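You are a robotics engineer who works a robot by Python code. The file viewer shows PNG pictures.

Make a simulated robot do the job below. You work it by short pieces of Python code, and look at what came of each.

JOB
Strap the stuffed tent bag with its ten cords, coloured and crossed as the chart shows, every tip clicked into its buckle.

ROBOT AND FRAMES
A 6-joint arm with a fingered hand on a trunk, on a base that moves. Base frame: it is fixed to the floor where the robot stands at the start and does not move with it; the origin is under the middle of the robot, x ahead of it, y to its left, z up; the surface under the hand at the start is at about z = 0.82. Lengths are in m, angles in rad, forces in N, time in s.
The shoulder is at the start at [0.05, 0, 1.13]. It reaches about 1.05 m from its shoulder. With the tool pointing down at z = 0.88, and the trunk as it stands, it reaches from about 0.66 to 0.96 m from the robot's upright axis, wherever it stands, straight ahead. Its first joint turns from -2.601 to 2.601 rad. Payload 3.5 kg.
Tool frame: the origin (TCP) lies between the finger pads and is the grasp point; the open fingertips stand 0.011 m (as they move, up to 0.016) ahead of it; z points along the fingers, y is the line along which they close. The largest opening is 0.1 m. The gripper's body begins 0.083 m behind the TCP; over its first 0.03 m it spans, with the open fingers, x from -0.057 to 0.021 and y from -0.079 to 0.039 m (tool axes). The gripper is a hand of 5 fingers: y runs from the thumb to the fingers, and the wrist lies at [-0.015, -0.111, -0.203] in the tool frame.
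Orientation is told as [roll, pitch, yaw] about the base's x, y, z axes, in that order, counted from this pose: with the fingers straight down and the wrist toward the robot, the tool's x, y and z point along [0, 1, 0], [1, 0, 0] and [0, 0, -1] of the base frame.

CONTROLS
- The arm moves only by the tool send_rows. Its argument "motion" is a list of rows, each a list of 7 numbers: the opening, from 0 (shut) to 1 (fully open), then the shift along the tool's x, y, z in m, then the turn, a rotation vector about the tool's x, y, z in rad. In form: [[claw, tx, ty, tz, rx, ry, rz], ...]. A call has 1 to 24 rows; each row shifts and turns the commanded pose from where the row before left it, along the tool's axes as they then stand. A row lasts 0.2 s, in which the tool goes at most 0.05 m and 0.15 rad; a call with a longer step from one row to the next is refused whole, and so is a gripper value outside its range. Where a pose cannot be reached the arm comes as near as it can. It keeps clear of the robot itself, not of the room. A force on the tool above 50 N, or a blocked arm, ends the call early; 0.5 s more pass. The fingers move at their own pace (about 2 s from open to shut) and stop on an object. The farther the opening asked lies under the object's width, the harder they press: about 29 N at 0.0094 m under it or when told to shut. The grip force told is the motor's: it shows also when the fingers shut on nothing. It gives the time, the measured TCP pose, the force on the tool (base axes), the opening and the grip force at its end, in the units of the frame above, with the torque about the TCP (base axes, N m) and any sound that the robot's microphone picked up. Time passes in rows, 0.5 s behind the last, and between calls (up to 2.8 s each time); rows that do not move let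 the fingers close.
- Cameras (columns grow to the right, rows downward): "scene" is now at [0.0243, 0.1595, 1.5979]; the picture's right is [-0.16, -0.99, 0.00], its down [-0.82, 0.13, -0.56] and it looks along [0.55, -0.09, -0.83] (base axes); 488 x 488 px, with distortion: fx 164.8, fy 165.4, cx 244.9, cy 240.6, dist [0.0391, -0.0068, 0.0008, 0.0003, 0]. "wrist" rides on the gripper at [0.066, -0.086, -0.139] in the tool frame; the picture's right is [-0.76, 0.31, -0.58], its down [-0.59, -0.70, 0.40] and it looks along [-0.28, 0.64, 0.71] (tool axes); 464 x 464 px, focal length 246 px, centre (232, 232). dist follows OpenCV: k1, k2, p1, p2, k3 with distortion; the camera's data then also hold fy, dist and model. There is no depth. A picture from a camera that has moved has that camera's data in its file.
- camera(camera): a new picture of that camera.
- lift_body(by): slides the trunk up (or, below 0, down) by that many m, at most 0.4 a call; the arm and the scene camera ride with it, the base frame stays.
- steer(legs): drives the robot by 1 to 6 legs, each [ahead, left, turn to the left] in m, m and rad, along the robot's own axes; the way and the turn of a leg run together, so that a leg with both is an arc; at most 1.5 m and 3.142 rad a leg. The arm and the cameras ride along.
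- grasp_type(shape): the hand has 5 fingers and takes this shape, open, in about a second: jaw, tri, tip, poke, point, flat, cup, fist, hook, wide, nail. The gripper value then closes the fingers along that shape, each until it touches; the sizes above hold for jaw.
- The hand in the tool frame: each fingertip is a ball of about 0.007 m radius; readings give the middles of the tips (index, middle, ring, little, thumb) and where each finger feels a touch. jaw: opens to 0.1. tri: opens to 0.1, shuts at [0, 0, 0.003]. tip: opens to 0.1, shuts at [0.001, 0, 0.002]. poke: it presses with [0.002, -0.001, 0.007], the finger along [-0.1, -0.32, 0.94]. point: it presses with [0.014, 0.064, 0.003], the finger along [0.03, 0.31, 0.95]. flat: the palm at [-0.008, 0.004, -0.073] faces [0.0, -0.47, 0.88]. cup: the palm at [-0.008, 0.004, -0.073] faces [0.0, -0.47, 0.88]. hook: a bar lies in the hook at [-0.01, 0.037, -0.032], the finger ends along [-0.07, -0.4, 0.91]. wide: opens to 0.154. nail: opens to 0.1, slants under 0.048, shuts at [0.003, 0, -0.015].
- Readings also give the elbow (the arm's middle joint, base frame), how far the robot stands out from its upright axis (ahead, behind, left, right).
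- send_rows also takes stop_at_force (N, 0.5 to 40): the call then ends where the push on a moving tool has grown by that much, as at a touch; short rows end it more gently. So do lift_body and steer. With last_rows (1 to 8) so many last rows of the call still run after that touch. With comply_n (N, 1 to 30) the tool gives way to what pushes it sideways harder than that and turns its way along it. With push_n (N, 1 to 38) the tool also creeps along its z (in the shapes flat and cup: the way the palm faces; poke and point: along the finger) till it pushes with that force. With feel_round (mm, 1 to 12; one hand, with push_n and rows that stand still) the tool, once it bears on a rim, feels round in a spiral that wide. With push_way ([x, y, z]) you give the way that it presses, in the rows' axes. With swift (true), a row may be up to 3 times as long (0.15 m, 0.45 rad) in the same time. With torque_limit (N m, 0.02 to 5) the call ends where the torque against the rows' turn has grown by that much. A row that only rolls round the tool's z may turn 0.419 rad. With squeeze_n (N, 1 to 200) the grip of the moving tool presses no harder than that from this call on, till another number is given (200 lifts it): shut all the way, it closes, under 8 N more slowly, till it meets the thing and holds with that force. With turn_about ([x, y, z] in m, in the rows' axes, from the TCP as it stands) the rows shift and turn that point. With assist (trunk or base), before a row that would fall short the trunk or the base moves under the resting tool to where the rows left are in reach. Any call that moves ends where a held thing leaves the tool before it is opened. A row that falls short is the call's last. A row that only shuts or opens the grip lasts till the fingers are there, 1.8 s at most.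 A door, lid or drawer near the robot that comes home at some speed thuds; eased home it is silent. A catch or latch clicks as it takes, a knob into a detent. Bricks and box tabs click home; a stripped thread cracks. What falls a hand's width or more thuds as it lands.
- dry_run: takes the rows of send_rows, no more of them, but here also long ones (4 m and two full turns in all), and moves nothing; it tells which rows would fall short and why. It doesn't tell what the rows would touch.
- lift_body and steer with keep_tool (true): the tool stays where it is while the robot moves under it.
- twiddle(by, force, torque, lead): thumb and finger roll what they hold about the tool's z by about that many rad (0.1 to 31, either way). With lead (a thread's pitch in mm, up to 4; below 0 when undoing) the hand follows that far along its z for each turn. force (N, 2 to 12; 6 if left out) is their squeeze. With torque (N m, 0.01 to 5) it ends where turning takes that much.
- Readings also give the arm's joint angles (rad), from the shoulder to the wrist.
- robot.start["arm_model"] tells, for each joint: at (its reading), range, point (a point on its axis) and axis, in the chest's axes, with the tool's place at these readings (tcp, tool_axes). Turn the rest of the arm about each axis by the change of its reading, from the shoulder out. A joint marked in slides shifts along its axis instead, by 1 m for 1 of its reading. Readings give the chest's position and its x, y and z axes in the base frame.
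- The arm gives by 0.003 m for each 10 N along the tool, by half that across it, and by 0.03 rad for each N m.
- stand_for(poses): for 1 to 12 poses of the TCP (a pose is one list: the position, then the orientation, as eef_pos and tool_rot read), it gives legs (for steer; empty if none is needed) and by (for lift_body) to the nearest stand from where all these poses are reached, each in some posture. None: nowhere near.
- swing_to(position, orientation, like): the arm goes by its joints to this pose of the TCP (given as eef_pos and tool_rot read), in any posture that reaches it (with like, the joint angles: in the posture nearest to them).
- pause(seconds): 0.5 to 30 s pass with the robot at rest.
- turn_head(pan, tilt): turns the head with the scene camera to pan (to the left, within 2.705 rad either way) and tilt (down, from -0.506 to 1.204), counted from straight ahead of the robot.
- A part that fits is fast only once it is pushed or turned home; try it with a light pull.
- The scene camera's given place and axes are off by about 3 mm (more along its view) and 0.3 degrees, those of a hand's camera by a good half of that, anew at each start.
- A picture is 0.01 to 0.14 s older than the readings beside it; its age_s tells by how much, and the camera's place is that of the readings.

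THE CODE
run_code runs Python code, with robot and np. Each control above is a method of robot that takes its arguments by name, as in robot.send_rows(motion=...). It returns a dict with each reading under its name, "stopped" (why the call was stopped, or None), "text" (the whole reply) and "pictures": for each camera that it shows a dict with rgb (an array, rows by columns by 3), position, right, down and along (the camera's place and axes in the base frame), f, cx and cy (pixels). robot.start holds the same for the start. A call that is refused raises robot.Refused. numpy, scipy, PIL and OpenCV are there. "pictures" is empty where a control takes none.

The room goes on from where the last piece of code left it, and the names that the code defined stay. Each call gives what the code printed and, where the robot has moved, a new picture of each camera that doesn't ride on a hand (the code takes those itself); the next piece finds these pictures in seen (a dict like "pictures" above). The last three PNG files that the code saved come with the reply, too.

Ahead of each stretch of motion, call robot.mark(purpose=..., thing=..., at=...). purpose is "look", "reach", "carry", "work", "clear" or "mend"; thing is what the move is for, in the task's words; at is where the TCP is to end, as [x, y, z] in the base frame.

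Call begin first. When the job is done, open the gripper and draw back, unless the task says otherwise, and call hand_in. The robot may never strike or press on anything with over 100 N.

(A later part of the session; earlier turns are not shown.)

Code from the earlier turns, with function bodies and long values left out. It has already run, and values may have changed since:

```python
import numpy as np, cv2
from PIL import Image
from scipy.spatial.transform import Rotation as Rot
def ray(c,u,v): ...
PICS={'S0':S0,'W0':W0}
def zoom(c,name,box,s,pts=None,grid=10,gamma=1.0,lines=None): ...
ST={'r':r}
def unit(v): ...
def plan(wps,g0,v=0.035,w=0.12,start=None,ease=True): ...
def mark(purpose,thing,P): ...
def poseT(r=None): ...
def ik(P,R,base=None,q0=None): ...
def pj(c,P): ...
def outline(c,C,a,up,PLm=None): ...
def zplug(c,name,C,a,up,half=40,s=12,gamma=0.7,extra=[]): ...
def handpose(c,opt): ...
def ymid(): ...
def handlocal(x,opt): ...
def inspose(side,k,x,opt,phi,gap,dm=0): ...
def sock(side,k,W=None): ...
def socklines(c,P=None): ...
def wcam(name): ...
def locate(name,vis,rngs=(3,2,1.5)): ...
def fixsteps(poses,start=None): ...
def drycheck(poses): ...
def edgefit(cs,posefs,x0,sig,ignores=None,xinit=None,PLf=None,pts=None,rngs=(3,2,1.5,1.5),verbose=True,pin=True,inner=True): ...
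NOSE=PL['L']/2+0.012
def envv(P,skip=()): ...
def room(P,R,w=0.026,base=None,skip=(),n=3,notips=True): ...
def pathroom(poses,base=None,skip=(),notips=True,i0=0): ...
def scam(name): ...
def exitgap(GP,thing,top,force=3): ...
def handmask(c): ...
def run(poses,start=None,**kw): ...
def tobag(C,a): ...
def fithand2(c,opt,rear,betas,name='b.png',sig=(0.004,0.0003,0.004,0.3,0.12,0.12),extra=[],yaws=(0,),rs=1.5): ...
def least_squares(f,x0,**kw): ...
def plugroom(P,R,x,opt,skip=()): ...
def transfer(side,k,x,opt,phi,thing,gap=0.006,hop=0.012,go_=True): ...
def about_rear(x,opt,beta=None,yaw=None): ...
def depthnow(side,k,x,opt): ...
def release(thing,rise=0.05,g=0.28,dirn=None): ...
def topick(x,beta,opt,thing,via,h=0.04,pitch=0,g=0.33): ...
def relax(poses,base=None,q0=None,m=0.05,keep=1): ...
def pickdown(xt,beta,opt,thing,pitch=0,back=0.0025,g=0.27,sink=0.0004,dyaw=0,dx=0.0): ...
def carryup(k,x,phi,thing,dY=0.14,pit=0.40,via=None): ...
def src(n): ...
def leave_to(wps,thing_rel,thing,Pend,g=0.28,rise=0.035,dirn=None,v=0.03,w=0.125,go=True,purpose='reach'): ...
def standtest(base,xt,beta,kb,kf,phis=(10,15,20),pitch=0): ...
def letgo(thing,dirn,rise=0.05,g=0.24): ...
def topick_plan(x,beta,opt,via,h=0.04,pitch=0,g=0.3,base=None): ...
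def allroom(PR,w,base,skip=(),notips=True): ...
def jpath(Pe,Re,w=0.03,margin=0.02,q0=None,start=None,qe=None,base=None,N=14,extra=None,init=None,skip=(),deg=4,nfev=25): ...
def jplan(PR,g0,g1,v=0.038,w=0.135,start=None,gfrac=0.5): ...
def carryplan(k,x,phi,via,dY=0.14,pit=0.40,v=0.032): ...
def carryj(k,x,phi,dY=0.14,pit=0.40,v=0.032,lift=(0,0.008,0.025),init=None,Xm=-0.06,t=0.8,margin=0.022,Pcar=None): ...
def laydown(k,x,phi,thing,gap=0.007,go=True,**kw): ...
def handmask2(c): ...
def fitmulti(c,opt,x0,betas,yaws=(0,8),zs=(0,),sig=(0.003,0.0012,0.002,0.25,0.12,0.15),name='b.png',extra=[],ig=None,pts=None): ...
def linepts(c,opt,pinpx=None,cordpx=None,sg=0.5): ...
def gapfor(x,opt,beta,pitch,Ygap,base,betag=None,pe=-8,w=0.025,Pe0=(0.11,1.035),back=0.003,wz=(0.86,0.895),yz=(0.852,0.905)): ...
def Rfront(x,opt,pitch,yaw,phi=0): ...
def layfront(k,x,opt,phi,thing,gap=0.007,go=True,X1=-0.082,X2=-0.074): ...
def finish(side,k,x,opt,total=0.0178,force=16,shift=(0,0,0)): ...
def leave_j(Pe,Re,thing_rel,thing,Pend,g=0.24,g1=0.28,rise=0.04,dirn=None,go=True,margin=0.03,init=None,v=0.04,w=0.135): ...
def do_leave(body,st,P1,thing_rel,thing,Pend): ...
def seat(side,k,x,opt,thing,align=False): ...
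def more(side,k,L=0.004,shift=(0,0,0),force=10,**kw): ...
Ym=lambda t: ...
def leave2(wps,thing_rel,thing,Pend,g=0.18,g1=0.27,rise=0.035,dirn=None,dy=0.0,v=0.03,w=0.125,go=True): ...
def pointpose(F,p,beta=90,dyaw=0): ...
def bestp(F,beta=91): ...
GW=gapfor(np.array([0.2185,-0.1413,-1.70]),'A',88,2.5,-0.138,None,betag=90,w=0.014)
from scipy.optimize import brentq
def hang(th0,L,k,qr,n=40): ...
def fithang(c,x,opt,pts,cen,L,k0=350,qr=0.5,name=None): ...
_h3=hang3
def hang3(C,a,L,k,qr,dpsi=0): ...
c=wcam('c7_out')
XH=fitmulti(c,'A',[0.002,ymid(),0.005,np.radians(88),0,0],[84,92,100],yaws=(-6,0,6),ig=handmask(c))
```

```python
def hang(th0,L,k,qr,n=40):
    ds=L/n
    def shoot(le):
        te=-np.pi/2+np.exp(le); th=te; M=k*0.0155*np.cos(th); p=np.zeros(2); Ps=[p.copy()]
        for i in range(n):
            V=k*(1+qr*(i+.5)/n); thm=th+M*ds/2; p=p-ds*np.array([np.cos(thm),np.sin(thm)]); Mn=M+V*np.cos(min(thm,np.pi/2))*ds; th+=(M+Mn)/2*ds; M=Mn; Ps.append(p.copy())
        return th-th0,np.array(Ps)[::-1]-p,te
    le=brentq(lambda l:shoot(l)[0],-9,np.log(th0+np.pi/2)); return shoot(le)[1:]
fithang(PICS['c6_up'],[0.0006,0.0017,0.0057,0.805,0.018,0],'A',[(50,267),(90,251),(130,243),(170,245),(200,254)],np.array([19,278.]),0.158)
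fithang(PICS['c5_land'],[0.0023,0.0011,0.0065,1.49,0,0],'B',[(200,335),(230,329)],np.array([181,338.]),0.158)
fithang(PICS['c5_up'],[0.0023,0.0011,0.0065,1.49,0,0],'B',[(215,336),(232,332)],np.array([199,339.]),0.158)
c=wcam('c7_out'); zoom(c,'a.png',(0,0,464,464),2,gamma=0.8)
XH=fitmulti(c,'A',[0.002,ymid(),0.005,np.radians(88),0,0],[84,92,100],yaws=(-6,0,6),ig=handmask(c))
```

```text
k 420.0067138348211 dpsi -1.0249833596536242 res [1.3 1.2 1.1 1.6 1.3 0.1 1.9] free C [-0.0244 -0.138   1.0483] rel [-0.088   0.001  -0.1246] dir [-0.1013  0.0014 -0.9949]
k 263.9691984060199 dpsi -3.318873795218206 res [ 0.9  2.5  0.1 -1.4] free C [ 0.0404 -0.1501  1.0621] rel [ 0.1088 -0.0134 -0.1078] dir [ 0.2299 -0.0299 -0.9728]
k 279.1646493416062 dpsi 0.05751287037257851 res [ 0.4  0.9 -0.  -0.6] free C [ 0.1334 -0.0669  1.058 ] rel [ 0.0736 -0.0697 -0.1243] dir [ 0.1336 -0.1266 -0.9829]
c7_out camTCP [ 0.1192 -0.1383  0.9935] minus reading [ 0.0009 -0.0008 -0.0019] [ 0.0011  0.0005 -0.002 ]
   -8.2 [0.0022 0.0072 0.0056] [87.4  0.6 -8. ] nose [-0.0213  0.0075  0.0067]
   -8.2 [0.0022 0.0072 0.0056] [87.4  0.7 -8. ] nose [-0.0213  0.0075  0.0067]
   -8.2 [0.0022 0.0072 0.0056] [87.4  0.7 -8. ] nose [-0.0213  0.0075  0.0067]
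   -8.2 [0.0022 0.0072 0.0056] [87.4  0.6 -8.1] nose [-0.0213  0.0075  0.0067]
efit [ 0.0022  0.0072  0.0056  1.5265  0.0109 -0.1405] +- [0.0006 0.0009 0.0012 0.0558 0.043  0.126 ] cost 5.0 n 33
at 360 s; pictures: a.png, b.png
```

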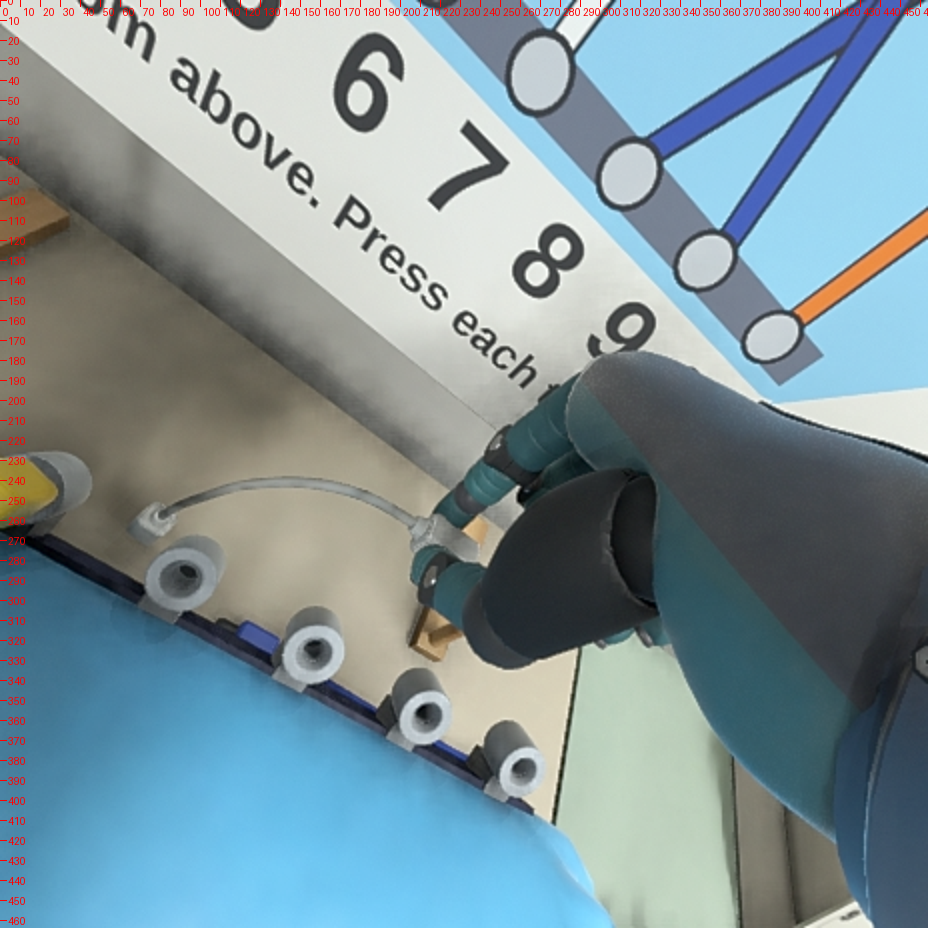

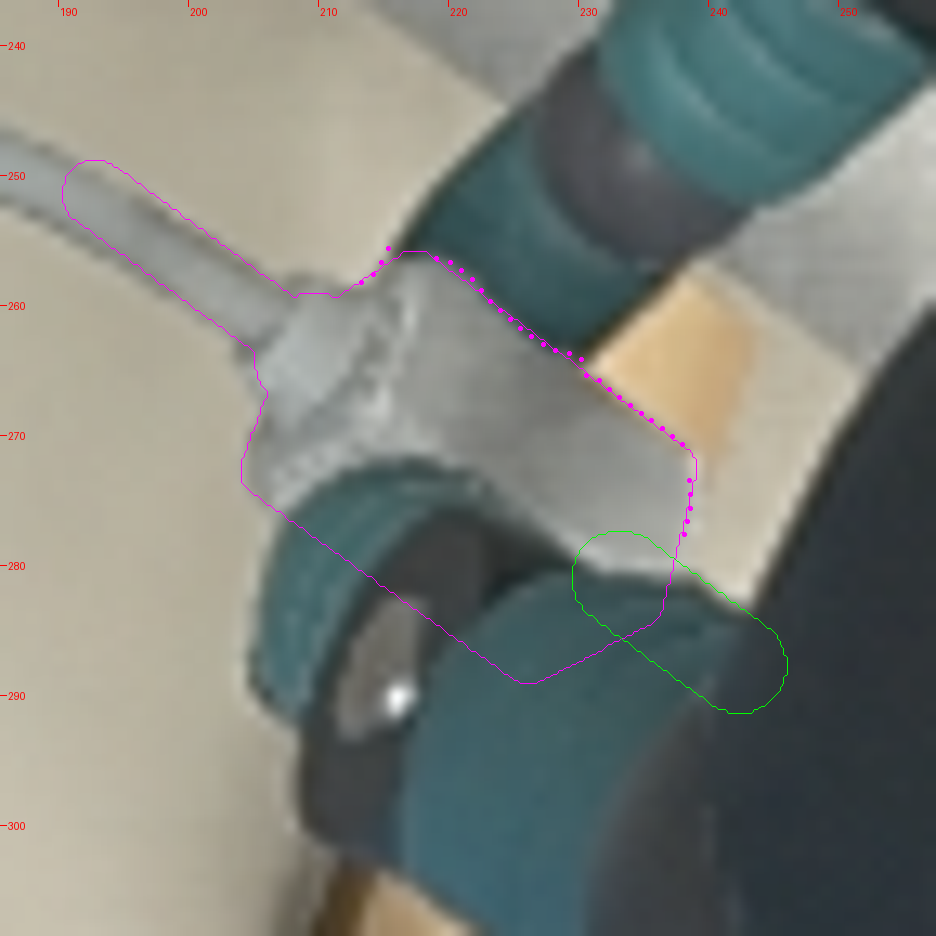

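```python
XH[5]=0
v,Cf,e=fithang(c,XH,'A',[(100,247),(130,241),(160,242),(190,253)],np.array([75.5,262.]),0.148); KC=v[0]*100
def freetip(P,R,x,opt,L,k,dpsi=0):
    C,a,_=handlocal(x,opt); Q,Cf,e=hang3(P+R@C,R@a,L,k,0.5,dpsi); return Cf+e*NOSE,Cf,e,Q
mB,dB=sock('B',7)
for pit in (25,32,40):
  for phi in (-15,-8):
    Rl=Rfront(XH,'A',pit,0,phi); N,_,e,_=freetip(np.zeros(3),Rl,XH,'A',0.148,KC); Pl=mB+[0,0,0.03]-N
    print(pit,phi,Pl,e.round(2),ik(Pl,Rl,None,[-0.6,1.7,0,0.1,-1,-1.2,2.5]),ik(Pl-[0,0,0.035],Rl,None,[-0.6,1.7,0,0.1,-1,-1.2,2.5])[0].round(2))
for phi in (-18,-12,-6):
    P,R=inspose('F',7,XH,'A',phi,-0.017); print(phi,ik(P,R,None,[-0.6,1.4,0,0.1,-1.0,-1.2,2.8]),room(P,R,0.016,n=3,notips=False))
```

```text
k 265.52616380656605 dpsi 2.223215421106728 res [ 0.4  0.1  0.5  0.3 -0.  -0.3] free C [ 0.1224 -0.0413  0.8597] rel [-0.0041  0.0947 -0.1283] dir [-0.0098  0.1986 -0.98  ]
25 -15 [-0.0408 -0.0642  1.135 ] [ 0.26  0.   -0.97] (array([-0.5727,  1.7801,  0.    ,  0.142 , -0.5356, -1.6641,  2.1517]), True) [-0.57  1.72  0.    0.14 -0.53 -1.62  2.18]
25 -8 [-0.0405 -0.0634  1.1344] [ 0.26  0.   -0.97] (array([-0.6064,  1.7613,  0.    ,  0.159 , -0.6379, -1.737 ,  2.182 ]), True) [-0.61  1.71  0.    0.15 -0.63 -1.69  2.21]
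32 -15 [-0.0445 -0.0642  1.1265] [ 0.27 -0.   -0.96] (array([-0.5989,  1.7516,  0.    ,  0.1153, -0.6051, -1.5619,  2.2317]), True) [-0.6   1.69  0.    0.11 -0.61 -1.51  2.26]
32 -8 [-0.0442 -0.0634  1.1259] [ 0.27  0.   -0.96] (array([-0.632 ,  1.7333,  0.    ,  0.134 , -0.7031, -1.6457,  2.2708]), True) [-0.63  1.68  0.    0.13 -0.7  -1.6   2.31]
40 -15 [-0.0481 -0.0642  1.1166] [ 0.3   0.   -0.95] (array([-0.6281,  1.7087,  0.    ,  0.0879, -0.6981, -1.4474,  2.3389]), True) [-0.63  1.65  0.    0.08 -0.7  -1.4   2.38]
40 -8 [-0.0476 -0.0634  1.116 ] [ 0.3   0.   -0.95] (array([-0.6603,  1.6919,  0.    ,  0.1085, -0.7893, -1.5451,  2.3853]), True) [-0.66  1.63  0.    0.11 -0.79 -1.5   2.43]
-18 (array([-0.6987,  1.3653,  0.    ,  0.0265, -0.9899, -1.0854,  2.8106]), True) [(-0.002, 'index', 'F7'), (0.005, 'index', 'bag'), (0.007, 'thumb', 'F7')]
-12 (array([-0.7278,  1.3664,  0.    ,  0.0469, -1.0238, -1.2102,  2.8445]), True) [(-0.002, 'index', 'F7'), (0.005, 'index', 'bag'), (0.006, 'thumb', 'F6')]
-6 (array([-0.751 ,  1.3654,  0.    ,  0.0688, -1.0518, -1.3302,  2.8704]), True) [(-0.002, 'index', 'F7'), (0.005, 'thumb', 'F6'), (0.006, 'thumb', 'plugF6')]
at 360 s; pictures: none, as the robot has not moved
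```

```python
def freeroom(poses,x,opt,L,k):
    o=[]
    for P,R,g in poses:
        N,Cf,e,Q=freetip(P,R,x,opt,L,k); pts=np.r_[[N-e*0.003],[Cf+e*0.006],[Cf-e*0.006],Q[::5]]; rr=np.r_[0.003,0.009,0.009,np.full(len(Q[::5]),0.002)]
        en,D=envv(pts); D=D-rr; i,j=np.unravel_index(D.argmin(),D.shape); o.append((round(float(D[i,j]),3),en[i],N.round(3)))
    return o
Rl=Rfront(XH,'A',32,0,-12); N=freetip(np.zeros(3),Rl,XH,'A',0.148,KC)[0]; Pl=mB+[0,0,0.028]-N
wps=[([0.116,-0.138,1.06],Rfront(XH,'A',2,-86,0),0),([0.09,-0.135,1.13],Rfront(XH,'A',10,-68,-3),0),([0.02,-0.11,1.155],Rfront(XH,'A',22,-32,-8),0),(Pl,Rl,0)]
poses=fixsteps(relax(plan(wps,0,v=0.026,w=0.115))); pathroom(poses); ok=drycheck(poses)
fr=freeroom(poses,XH,'A',0.148,KC)
for t in fr: print(t)
```

```text
room [((0.02, 'index3', 'chart'), 0), ((0.029, 'index3', 'chart'), 1), ((0.037, 'index3', 'chart'), 2)]
rows 17 bad [] slide 0.123 0.205 J6 -1.6 -0.96 J5 -0.65 -0.23 J7 0.38 2.25
every row is in reach
(0.029, 'B7', array([ 0.127, -0.037,  0.851]))
(0.033, 'B7', array([ 0.129, -0.037,  0.878]))
(0.037, 'B7', array([ 0.13 , -0.038,  0.903]))
(0.034, 'B6', array([ 0.135, -0.037,  0.934]))
(0.031, 'chart', array([ 0.136, -0.037,  0.963]))
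(0.026, 'chart', array([ 0.137, -0.038,  0.981]))
(0.025, 'chart', array([ 0.137, -0.04 ,  0.991]))
(0.027, 'chart', array([ 0.135, -0.042,  1.   ]))
(0.032, 'chart', array([ 0.132, -0.045,  1.008]))
(0.038, 'chart', array([ 0.129, -0.048,  1.013]))
(0.044, 'chart', array([ 0.124, -0.052,  1.017]))
(0.05, 'chart', array([ 0.118, -0.056,  1.019]))
(0.05, 'B7', array([ 0.111, -0.06 ,  1.019]))
(0.043, 'B7', array([ 0.102, -0.063,  1.015]))
(0.034, 'B7', array([ 0.092, -0.066,  1.01 ]))
(0.027, 'B7', array([ 0.083, -0.068,  1.003]))
(0.024, 'B7', array([ 0.077, -0.07 ,  0.999]))
at 360 s; pictures: scene
```

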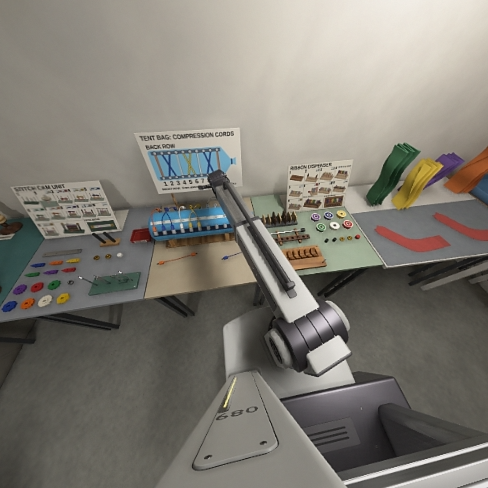

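```python
mark('carry','white cord',Pl); r=run(poses)
c=wcam('c7_hov'); N,Cf,e,Q=freetip(*poseT(),XH,'A',0.148,KC)
zoom(c,'a.png',(0,0,464,464),2,gamma=0.9,lines=socklines(c)+[pj(c,Q)[0]]); zplug(c,'b.png',Cf,e,unit(np.cross(e,[0,1,0])),extra=socklines(c),gamma=0.9)
s=scam('s7_hov'); zoom(s,'c.png',(160,150,250,230),11,gamma=0.8)
```

```text
>> touch: [[0.0061, 0.0142, 0.003], -, -, -, [0.0058, -0.0005, 0.0026]]
t 364.2 P [-0.0447 -0.0634  1.1248] z [ 0.48  0.21 -0.85] y [ 0.11 -0.98 -0.18] F(T) [-0.6  0.1 -0.3] w 0.0191 gf 20.6 q [-0.61, 1.74, 0.0, 0.12, -0.65, -1.59, 2.24]
c7_hov camTCP [-0.0472 -0.0645  1.1235] minus reading [-0.0025 -0.0012 -0.0013] [-0.0009 -0.0009  0.0008]
at 366 s; pictures: scene, a.png, b.png, c.png
```

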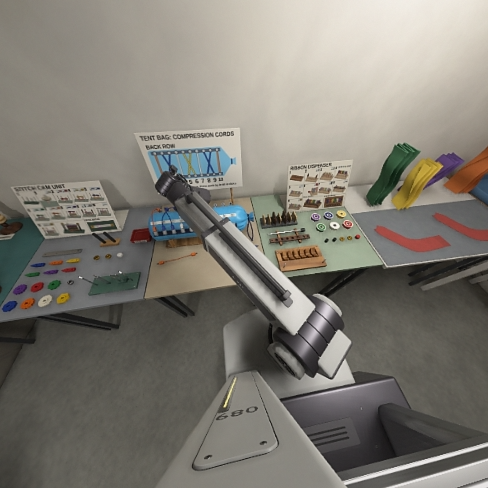

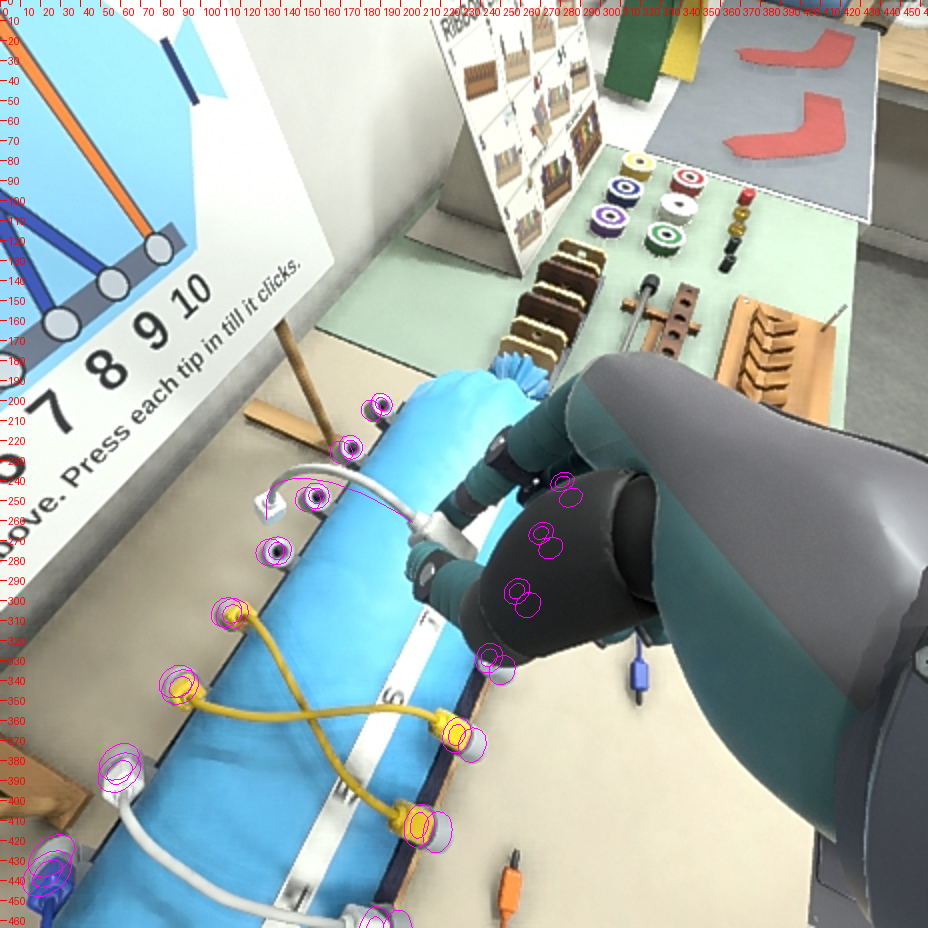

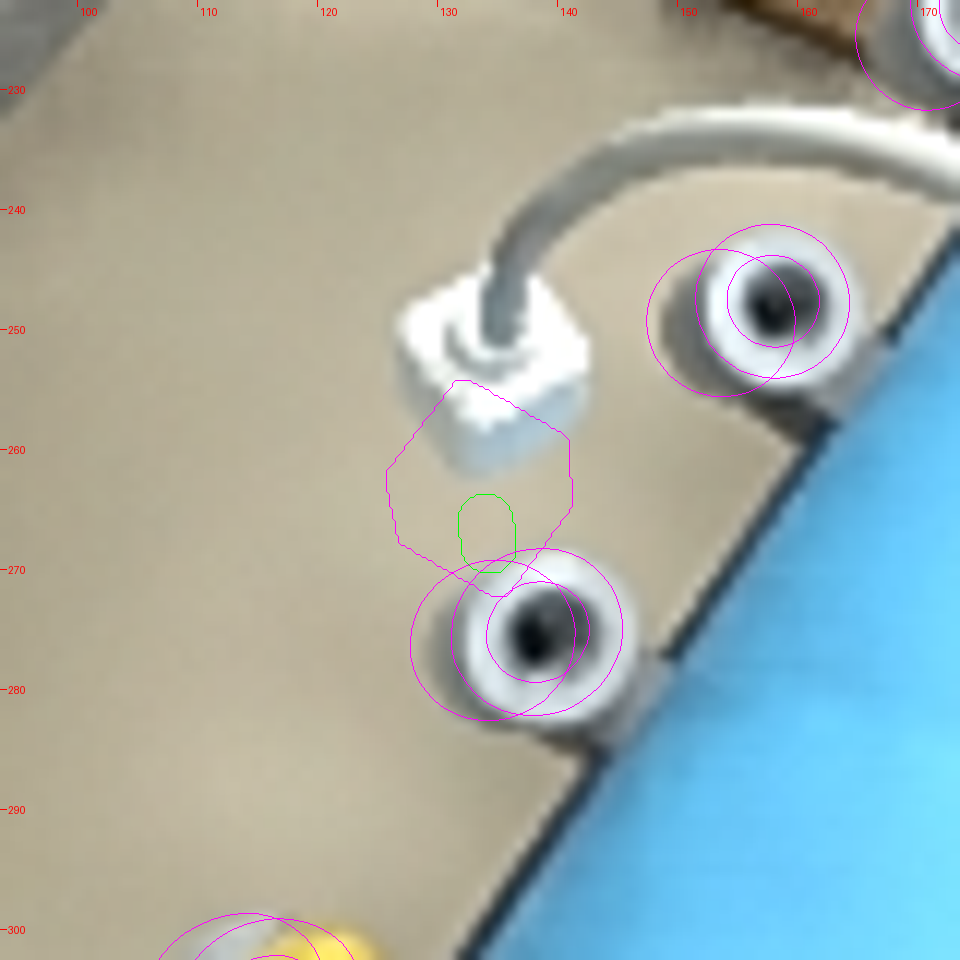

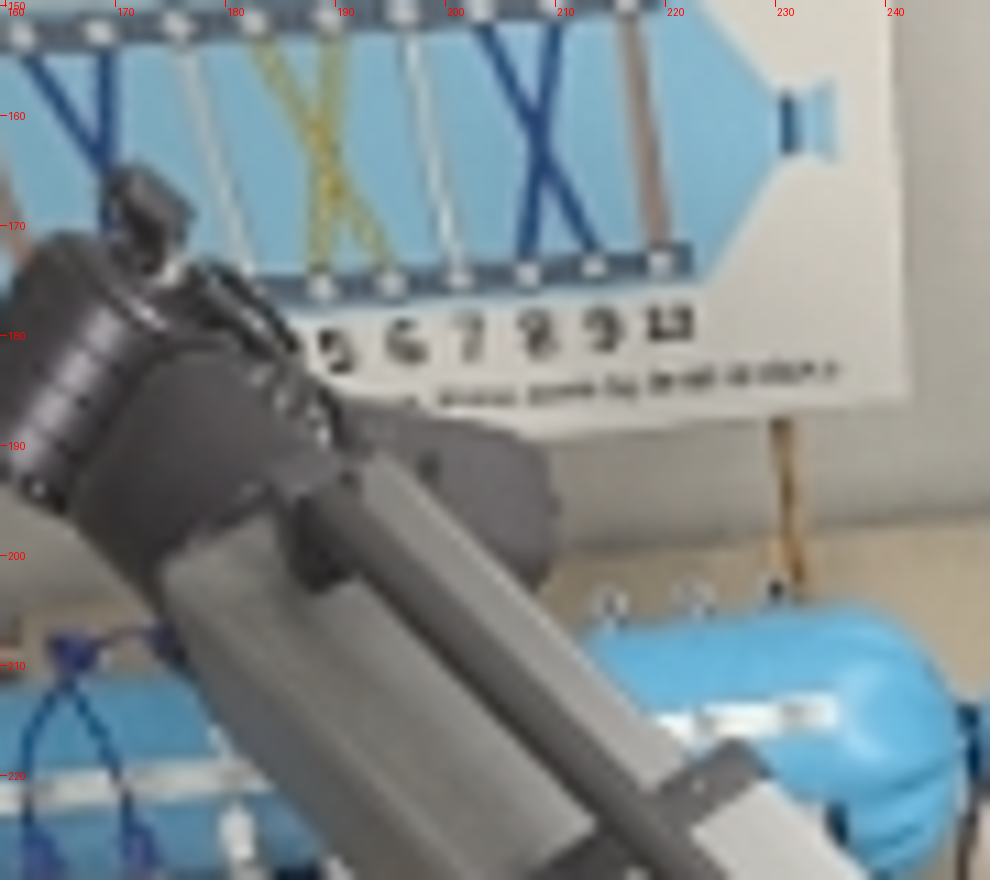

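```python
ims=[]
for i in range(3):
    c=wcam('c7_hov'); ims.append(np.array(zoom(c,None,(114,235,154,290),8,gamma=1.0))); print(c['r']['time_s'])
Image.fromarray(np.concatenate(ims,1)).save('a.png')
c=locate('c7_hov',['B7','B8','B9','B10'])
XH=fitmulti(c,'A',[XH[0],ymid(),XH[2],XH[3],0,0],[84,92,100],yaws=(-6,0,6),ig=handmask(c)); XH[5]=0
v,Cf,e=fithang(c,XH,'A',[(138,240),(146,235.5),(156,234),(168,235.5),(180,240.5),(195,250)],np.array([134.5,253.7]),0.148,name='c.png')
```

```text
c7_hov camTCP [-0.0472 -0.0646  1.1237] minus reading [-0.0025 -0.0012 -0.0011] [-0.0012  0.      0.0019]
364.2
c7_hov camTCP [-0.0472 -0.0646  1.1237] minus reading [-0.0025 -0.0012 -0.0011] [-0.0012  0.      0.0019]
364.2
c7_hov camTCP [-0.0472 -0.0646  1.1237] minus reading [-0.0025 -0.0012 -0.0011] [-0.0012  0.      0.0019]
364.2
locate [ 0.0008  0.0002  0.0002  0.0002 -0.0011  0.0006] n 111 med 0.23
   -7.8 [0.0018 0.0073 0.0052] [88.8  2.8 -3.4] nose [-0.0217  0.0084  0.0057]
   -7.8 [0.0018 0.0073 0.0052] [88.8  2.9 -3.4] nose [-0.0217  0.0084  0.0057]
   -7.8 [0.0018 0.0072 0.0052] [88.7  2.9 -3. ] nose [-0.0217  0.0084  0.0057]
   -7.8 [0.0018 0.0072 0.0052] [88.7  2.9 -3.1] nose [-0.0217  0.0084  0.0058]
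efit [ 0.0018  0.0072  0.0052  1.5485  0.0507 -0.0564] +- [0.0006 0.0009 0.0012 0.0491 0.0347 0.1027] cost 4.6 n 31
k 236.55963301563858 dpsi -8.922421095607838 res [ 0.8  1.1  0.1  1.2  1.5  1.3  0.6 -0.2] free C [ 0.073  -0.0792  1.0254] rel [ 0.1144 -0.0089 -0.0936] dir [ 0.3175 -0.0304 -0.9478]
at 366 s; pictures: a.png, b.png, c.png
```

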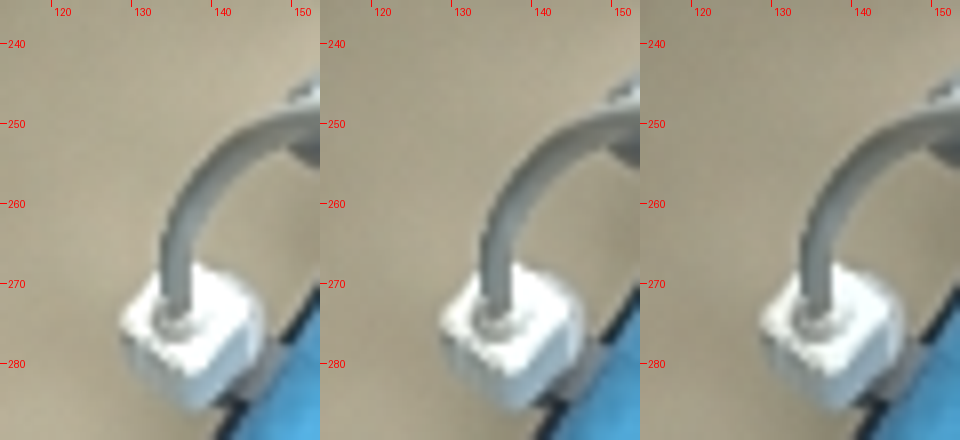

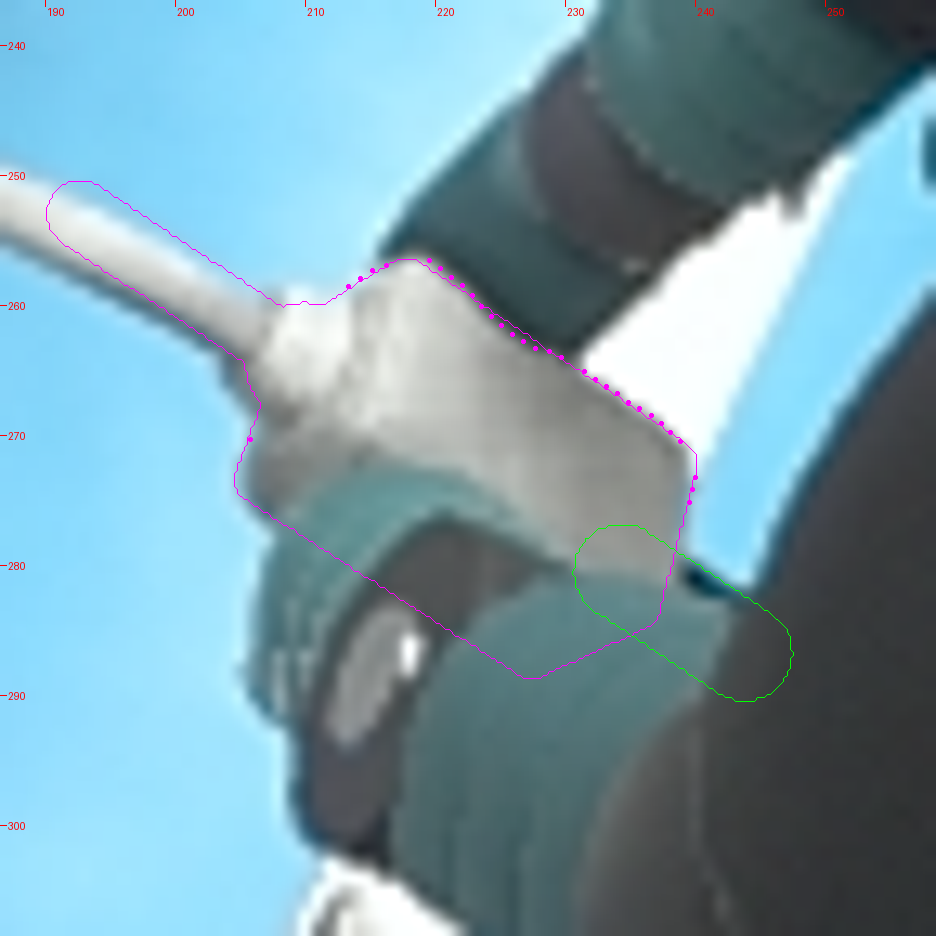

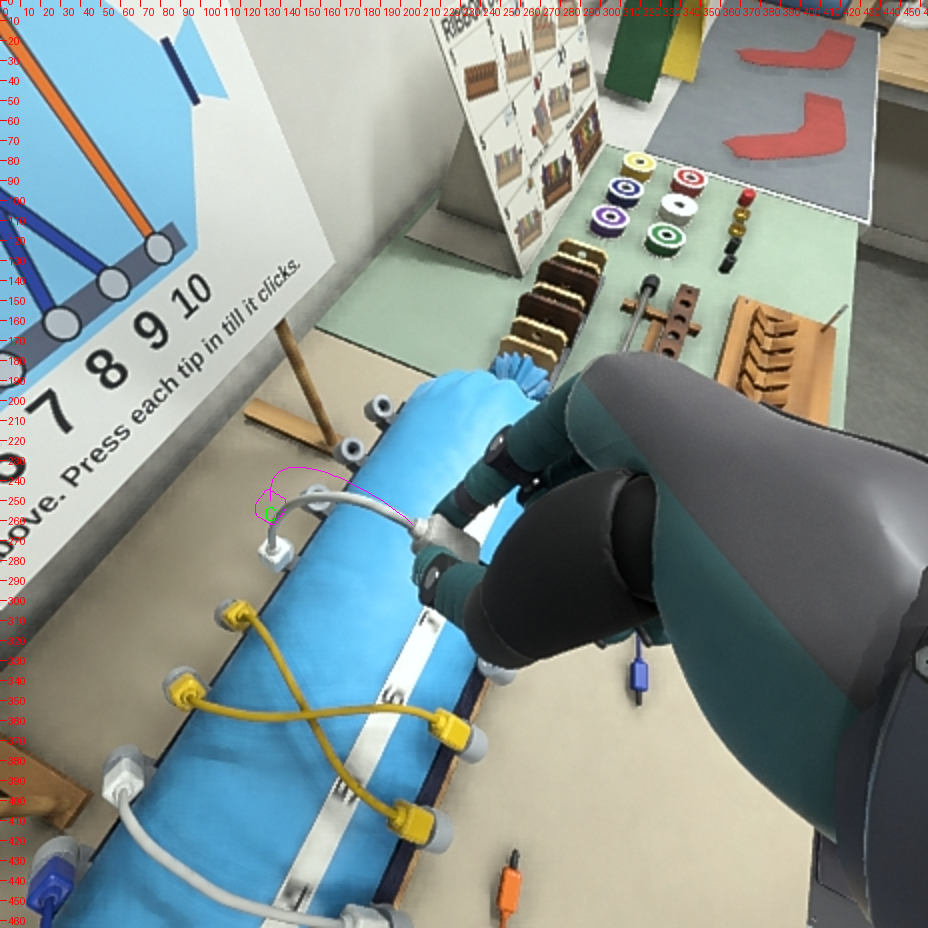

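```python
ims=[np.array(zoom(c,None,(114,235,154,290),8,gamma=1.0))]
for i in range(2):
    r=robot.pause(seconds=0.6); ST['r']=r
    c=wcam('c7_hov'); ims.append(np.array(zoom(c,None,(114,235,154,290),8,gamma=1.0))); print(c['r']['time_s'])
Image.fromarray(np.concatenate(ims,1)).save('a.png')
```

```text
c7_hov camTCP [-0.0472 -0.0646  1.1237] minus reading [-0.0021 -0.0011 -0.0012] [-0.0012  0.     -0.0001]
366.9
c7_hov camTCP [-0.0472 -0.0646  1.1237] minus reading [-0.0022 -0.0011 -0.0012] [-0.0012  0.     -0.0001]
367.5
at 368 s; pictures: scene, a.png
```

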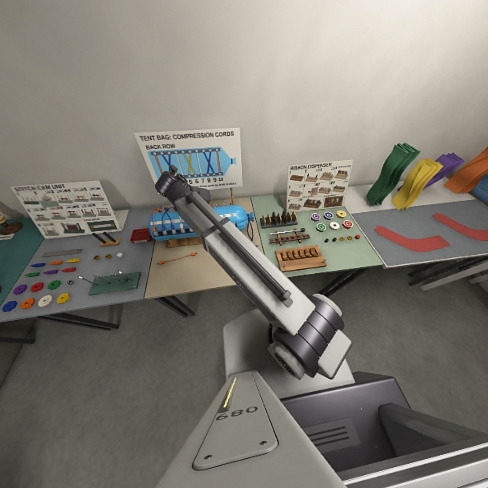

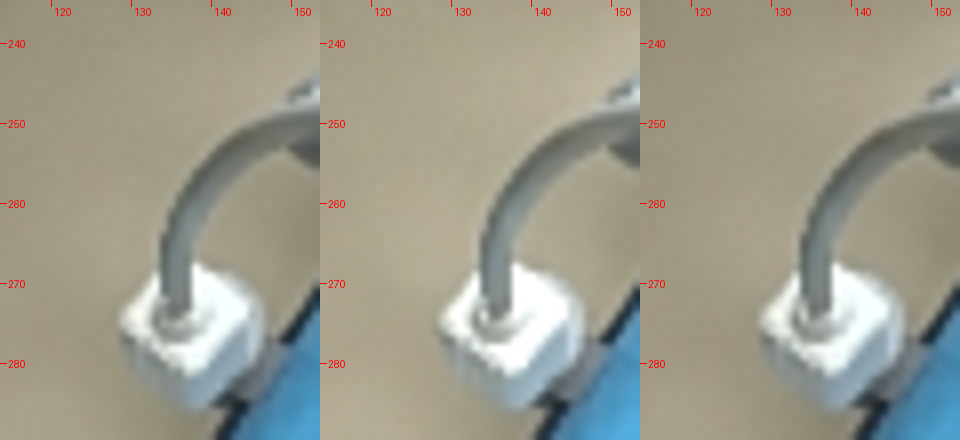

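```python
c=locate('c7_hov',['B8','B9','B10'])
v,Cf,e=fithang(c,XH,'A',[(135.4,268),(137,260),(142,253.5),(150,249.5),(162,247.5),(178,250.5),(195,257)],np.array([137.0,276.8]),0.148)
def freepose(x):
    a=unit([x[3],x[4],-1]); u0=unit(np.cross(a,[0,1,0])); return np.array(x[:3]),a,Rot.from_rotvec(a*x[5]).apply(u0)
def fitfreeair(c,Cf,e,name='a.png',sig=(0.004,0.004,0.004,0.12,0.12,2),extra=[]):
    x0=np.r_[Cf,e[0]/-e[2],e[1]/-e[2],0]; best=[]; z=np.zeros((464,464),bool)
    for ro in (-0.6,-0.3,0,0.3,0.6):
        xi=x0.copy(); xi[5]=ro; x=edgefit(c,freepose,x0,sig,z,xinit=xi,verbose=False,rngs=(2,1.5,1.5)); best.append((ST['cost']-0.4*len(ST['E'][0]),x))
    x=edgefit(c,freepose,x0,sig,z,xinit=min(best,key=lambda t:t[0])[1],rngs=(1.5,)); C,a,up=freepose(x); print('C',C,'a',a,'pin end',C+a*NOSE)
    uv,_=pj(c,C);u,v=np.round(uv[0]).astype(int); zoom(c,name,(u-24,v-24,u+24,v+24),20,pts=ST['E'][0],lines=outline(c,C,a,up)+extra,gamma=1.2); return C,a
Cq,aq=fitfreeair(c,Cf,e,extra=socklines(c)); print(mB, 'ray',unit(Cq-c['position']))
```

```text
locate [ 0.0007  0.0003  0.0003  0.0002 -0.0011  0.0007] n 83 med 0.19
k 322.39037577122104 dpsi 3.7755118228314943 res [0.1 0.9 1.2 0.7 0.1 0.  0.3 0.5 0.6] free C [ 0.0581 -0.0585  1.0146] rel [ 0.0995  0.0117 -0.1045] dir [ 0.2024  0.0257 -0.979 ]
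efit [ 0.0576 -0.0587  1.0173  0.189   0.1531  0.146 ] +- [0.0015 0.0006 0.0033 0.0261 0.0253 0.0575] cost 11.5 n 34
C [ 0.0576 -0.0587  1.0173] a [ 0.1836  0.1487 -0.9717] pin end [ 0.0619 -0.0552  0.9945]
[ 0.0769 -0.0697  0.9714] ray [ 0.4027 -0.1647 -0.9004]
at 368 s; pictures: a.png
```

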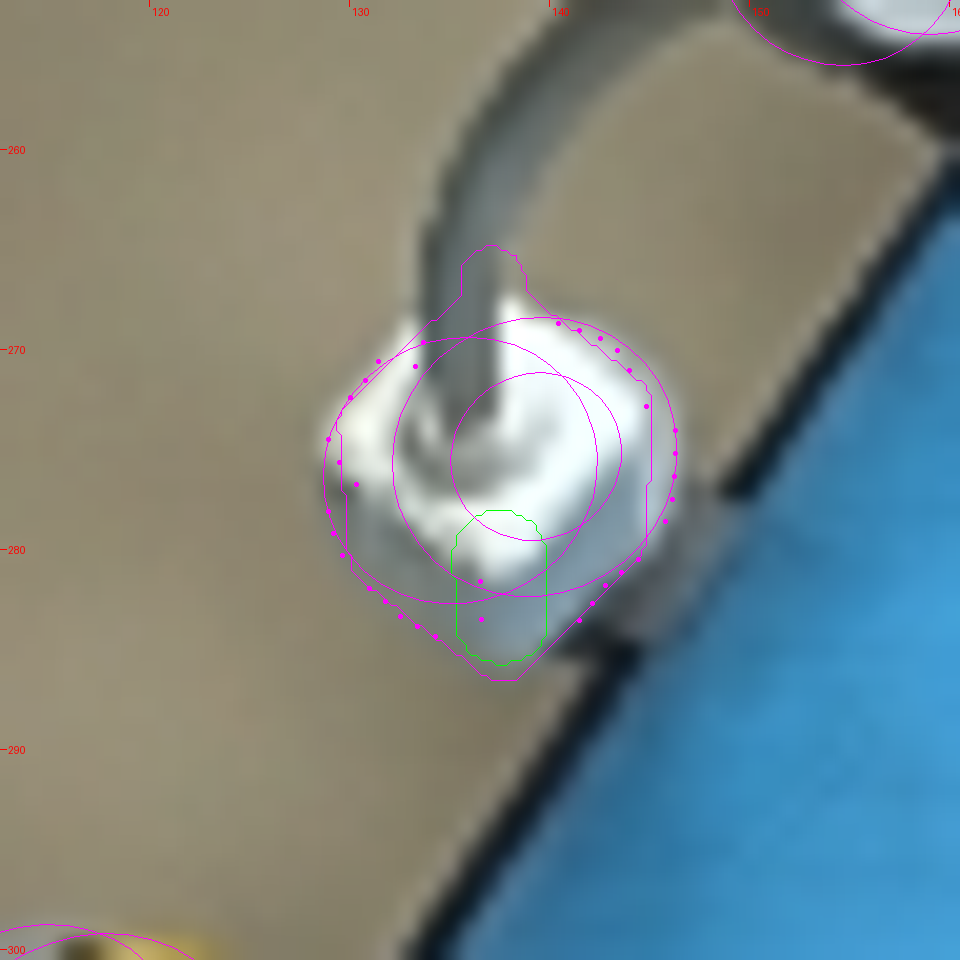

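```python
Np=Cf+e*NOSE; print(pj(c,Np)[0],Np)
def onray(c,px,P): o,d=ray(c,*px); return o+d*((P-o)@d)
Np=onray(c,(137.4,281.2),Np); rd=unit(mB-c['position']); print(Np,rd)
P0,Rc=poseT(); T1=mB-rd*0.013-Np; T2=mB+rd*0.006-Np
poses=plan([(P0+T1,Rc,0),(P0+T2,Rc,0)],0,v=0.004); pathroom(poses); assert drycheck(poses)
mark('carry','white cord',P0+T2); r=run(poses)
c=wcam('c7_land'); c=locate('c7_land',['B8','B9','B10']); uv=pj(c,mB)[0][0]; u,v_=np.round(uv).astype(int)
zoom(c,'a.png',(u-24,v_-24,u+24,v_+24),20,gamma=1.2,lines=socklines(c)); zoom(c,'b.png',(60,180,300,420),4)
```

```text
[[138.8788 282.6273]] [ 0.0629 -0.0579  0.9916]
[ 0.0651 -0.0584  0.9926] [ 0.3993 -0.1721 -0.9005]
room [((0.082, 'thumb', 'cord6'), 9), ((0.083, 'thumb', 'cord6'), 8), ((0.086, 'thumb', 'cord6'), 7)]
rows 10 bad [] slide 0.118 0.12 J6 -1.59 -1.54 J5 -0.65 -0.65 J7 2.24 2.25
every row is in reach
  >> touch: [[0.0059, 0.0139, 0.0027], -, -, -, [0.0054, 0.0001, 0.0018]]
t 370.0 P [-0.0308 -0.0757  1.098 ] z [ 0.48  0.21 -0.85] y [ 0.11 -0.98 -0.18] F(T) [-0.2  0.1  0. ] w 0.0187 gf 19.6 q [-0.58, 1.7, 0.0, 0.13, -0.64, -1.53, 2.24]
c7_land camTCP [-0.0315 -0.0763  1.0992] minus reading [-0.0007 -0.0006  0.0012] [-0.0013 -0.0016 -0.0021]
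locate [ 0.0002  0.0005  0.0001  0.0005 -0.0003  0.0004] n 157 med 0.36
at 370 s; pictures: scene, a.png, b.png
```

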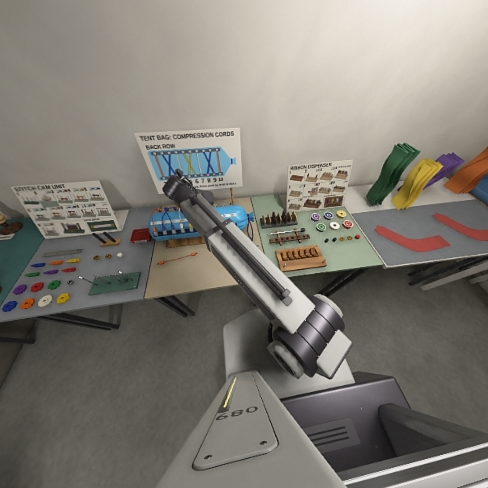

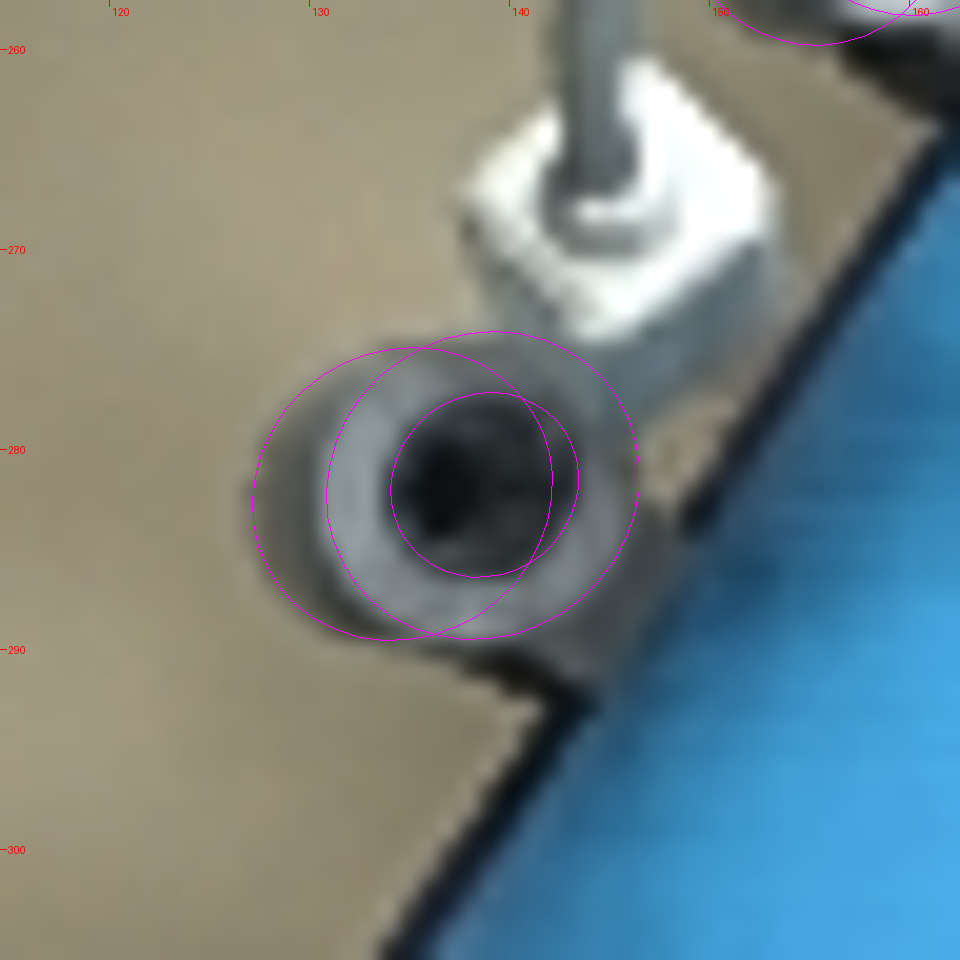

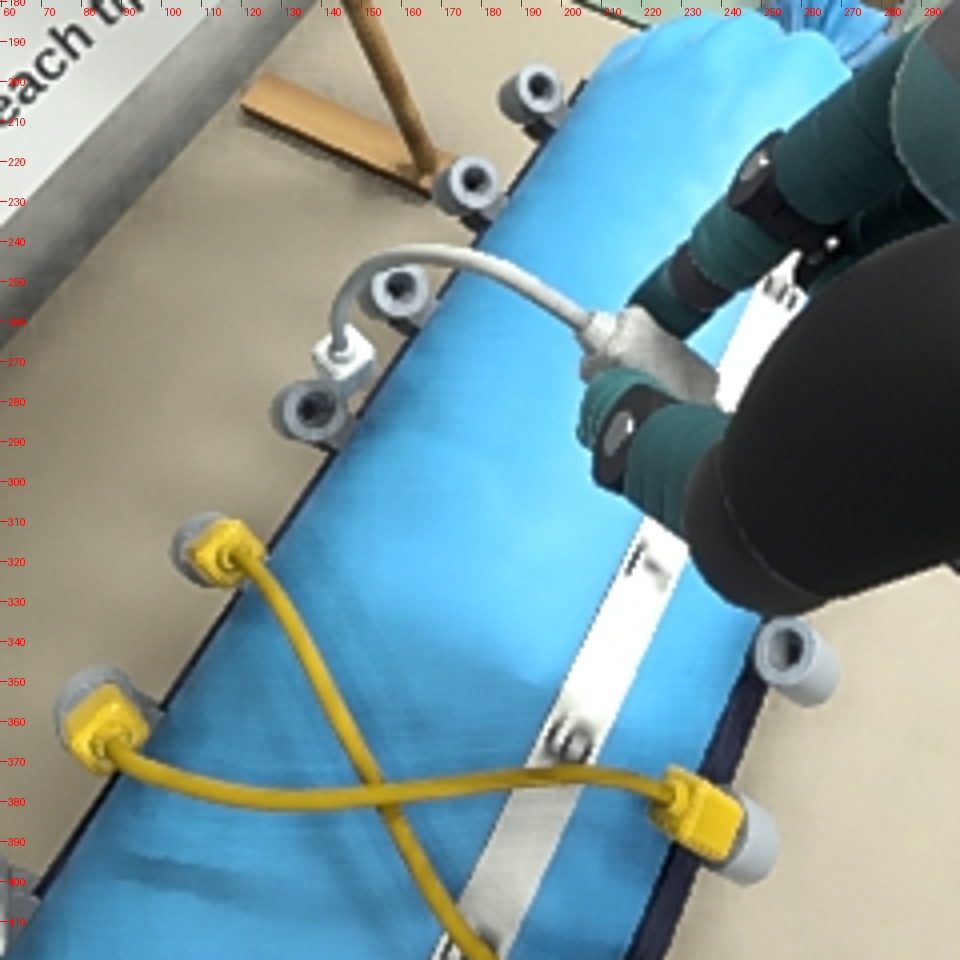

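```python
c=wcam('c7_land'); c=locate('c7_land',['B8','B9','B10']); uv=pj(c,mB)[0][0]; u,v_=np.round(uv).astype(int)
zoom(c,'a.png',(u-24,v_-24,u+24,v_+24),20,gamma=1.2,lines=socklines(c)); zoom(c,'b.png',(60,180,300,420),4)
```

```text
c7_land camTCP [-0.0315 -0.0763  1.0992] minus reading [-0.0007 -0.0006  0.0012] [-0.0013 -0.0016 -0.0021]
locate [ 0.0002  0.0004  0.0001  0.0005 -0.0003  0.0004] n 152 med 0.39
at 370 s; pictures: a.png, b.png
```

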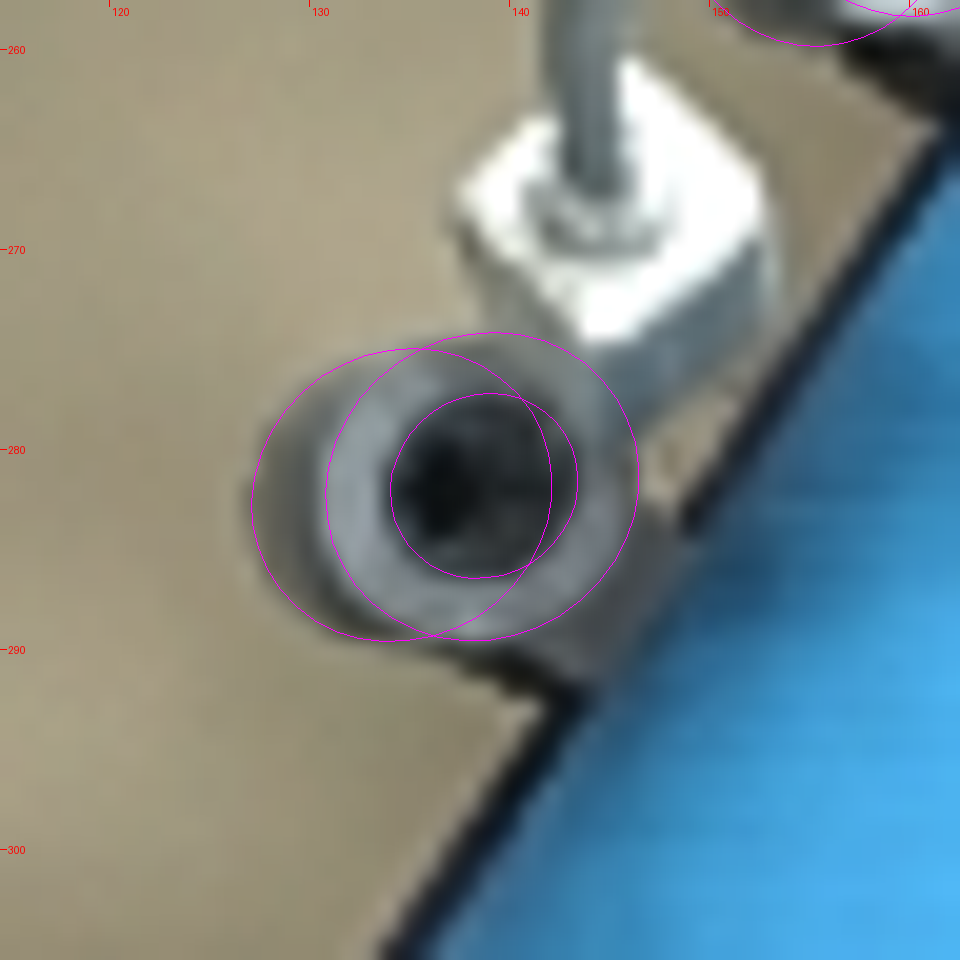

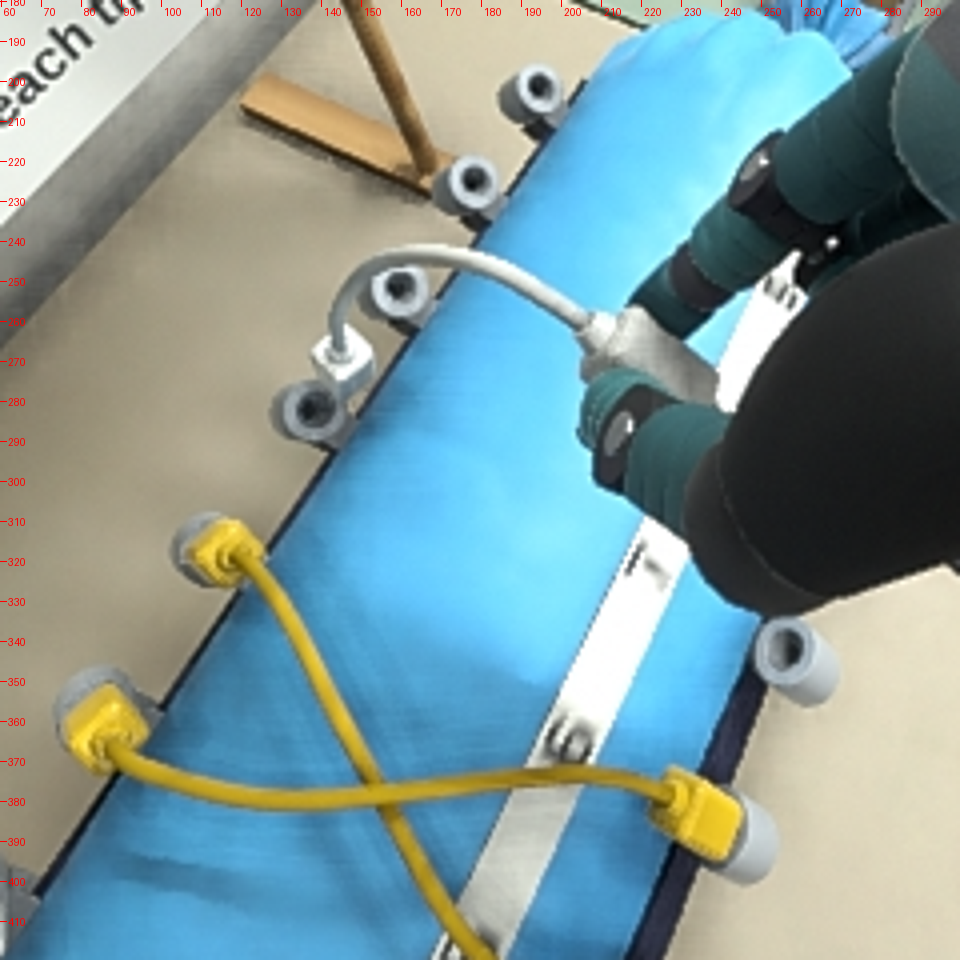

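```python
P0,Rc=poseT(); rd=unit(mB-c['position']); mark('mend','white cord',P0-rd*0.013)
r=run(plan([(P0-rd*0.013,Rc,0)],0,v=0.004,ease=False))
c=wcam('c7_l2a'); zoom(c,'b.png',(114,255,162,303),20,gamma=1.2,lines=socklines(c))
```

```text
>> touch: [[0.0065, 0.0131, 0.0033], -, -, -, [0.0057, -0.0004, 0.0019]]
t 371.7 P [-0.0367 -0.0746  1.1103] z [ 0.48  0.21 -0.85] y [ 0.11 -0.98 -0.18] F(T) [-0.1  0.  -0.9] w 0.0187 gf 19.3 q [-0.58, 1.72, 0.0, 0.12, -0.64, -1.56, 2.24]
c7_l2a camTCP [-0.0379 -0.0733  1.1096] minus reading [-0.0012  0.0013 -0.0007] [-0.0022  0.0005 -0.0011]
at 372 s; pictures: scene, b.png
```

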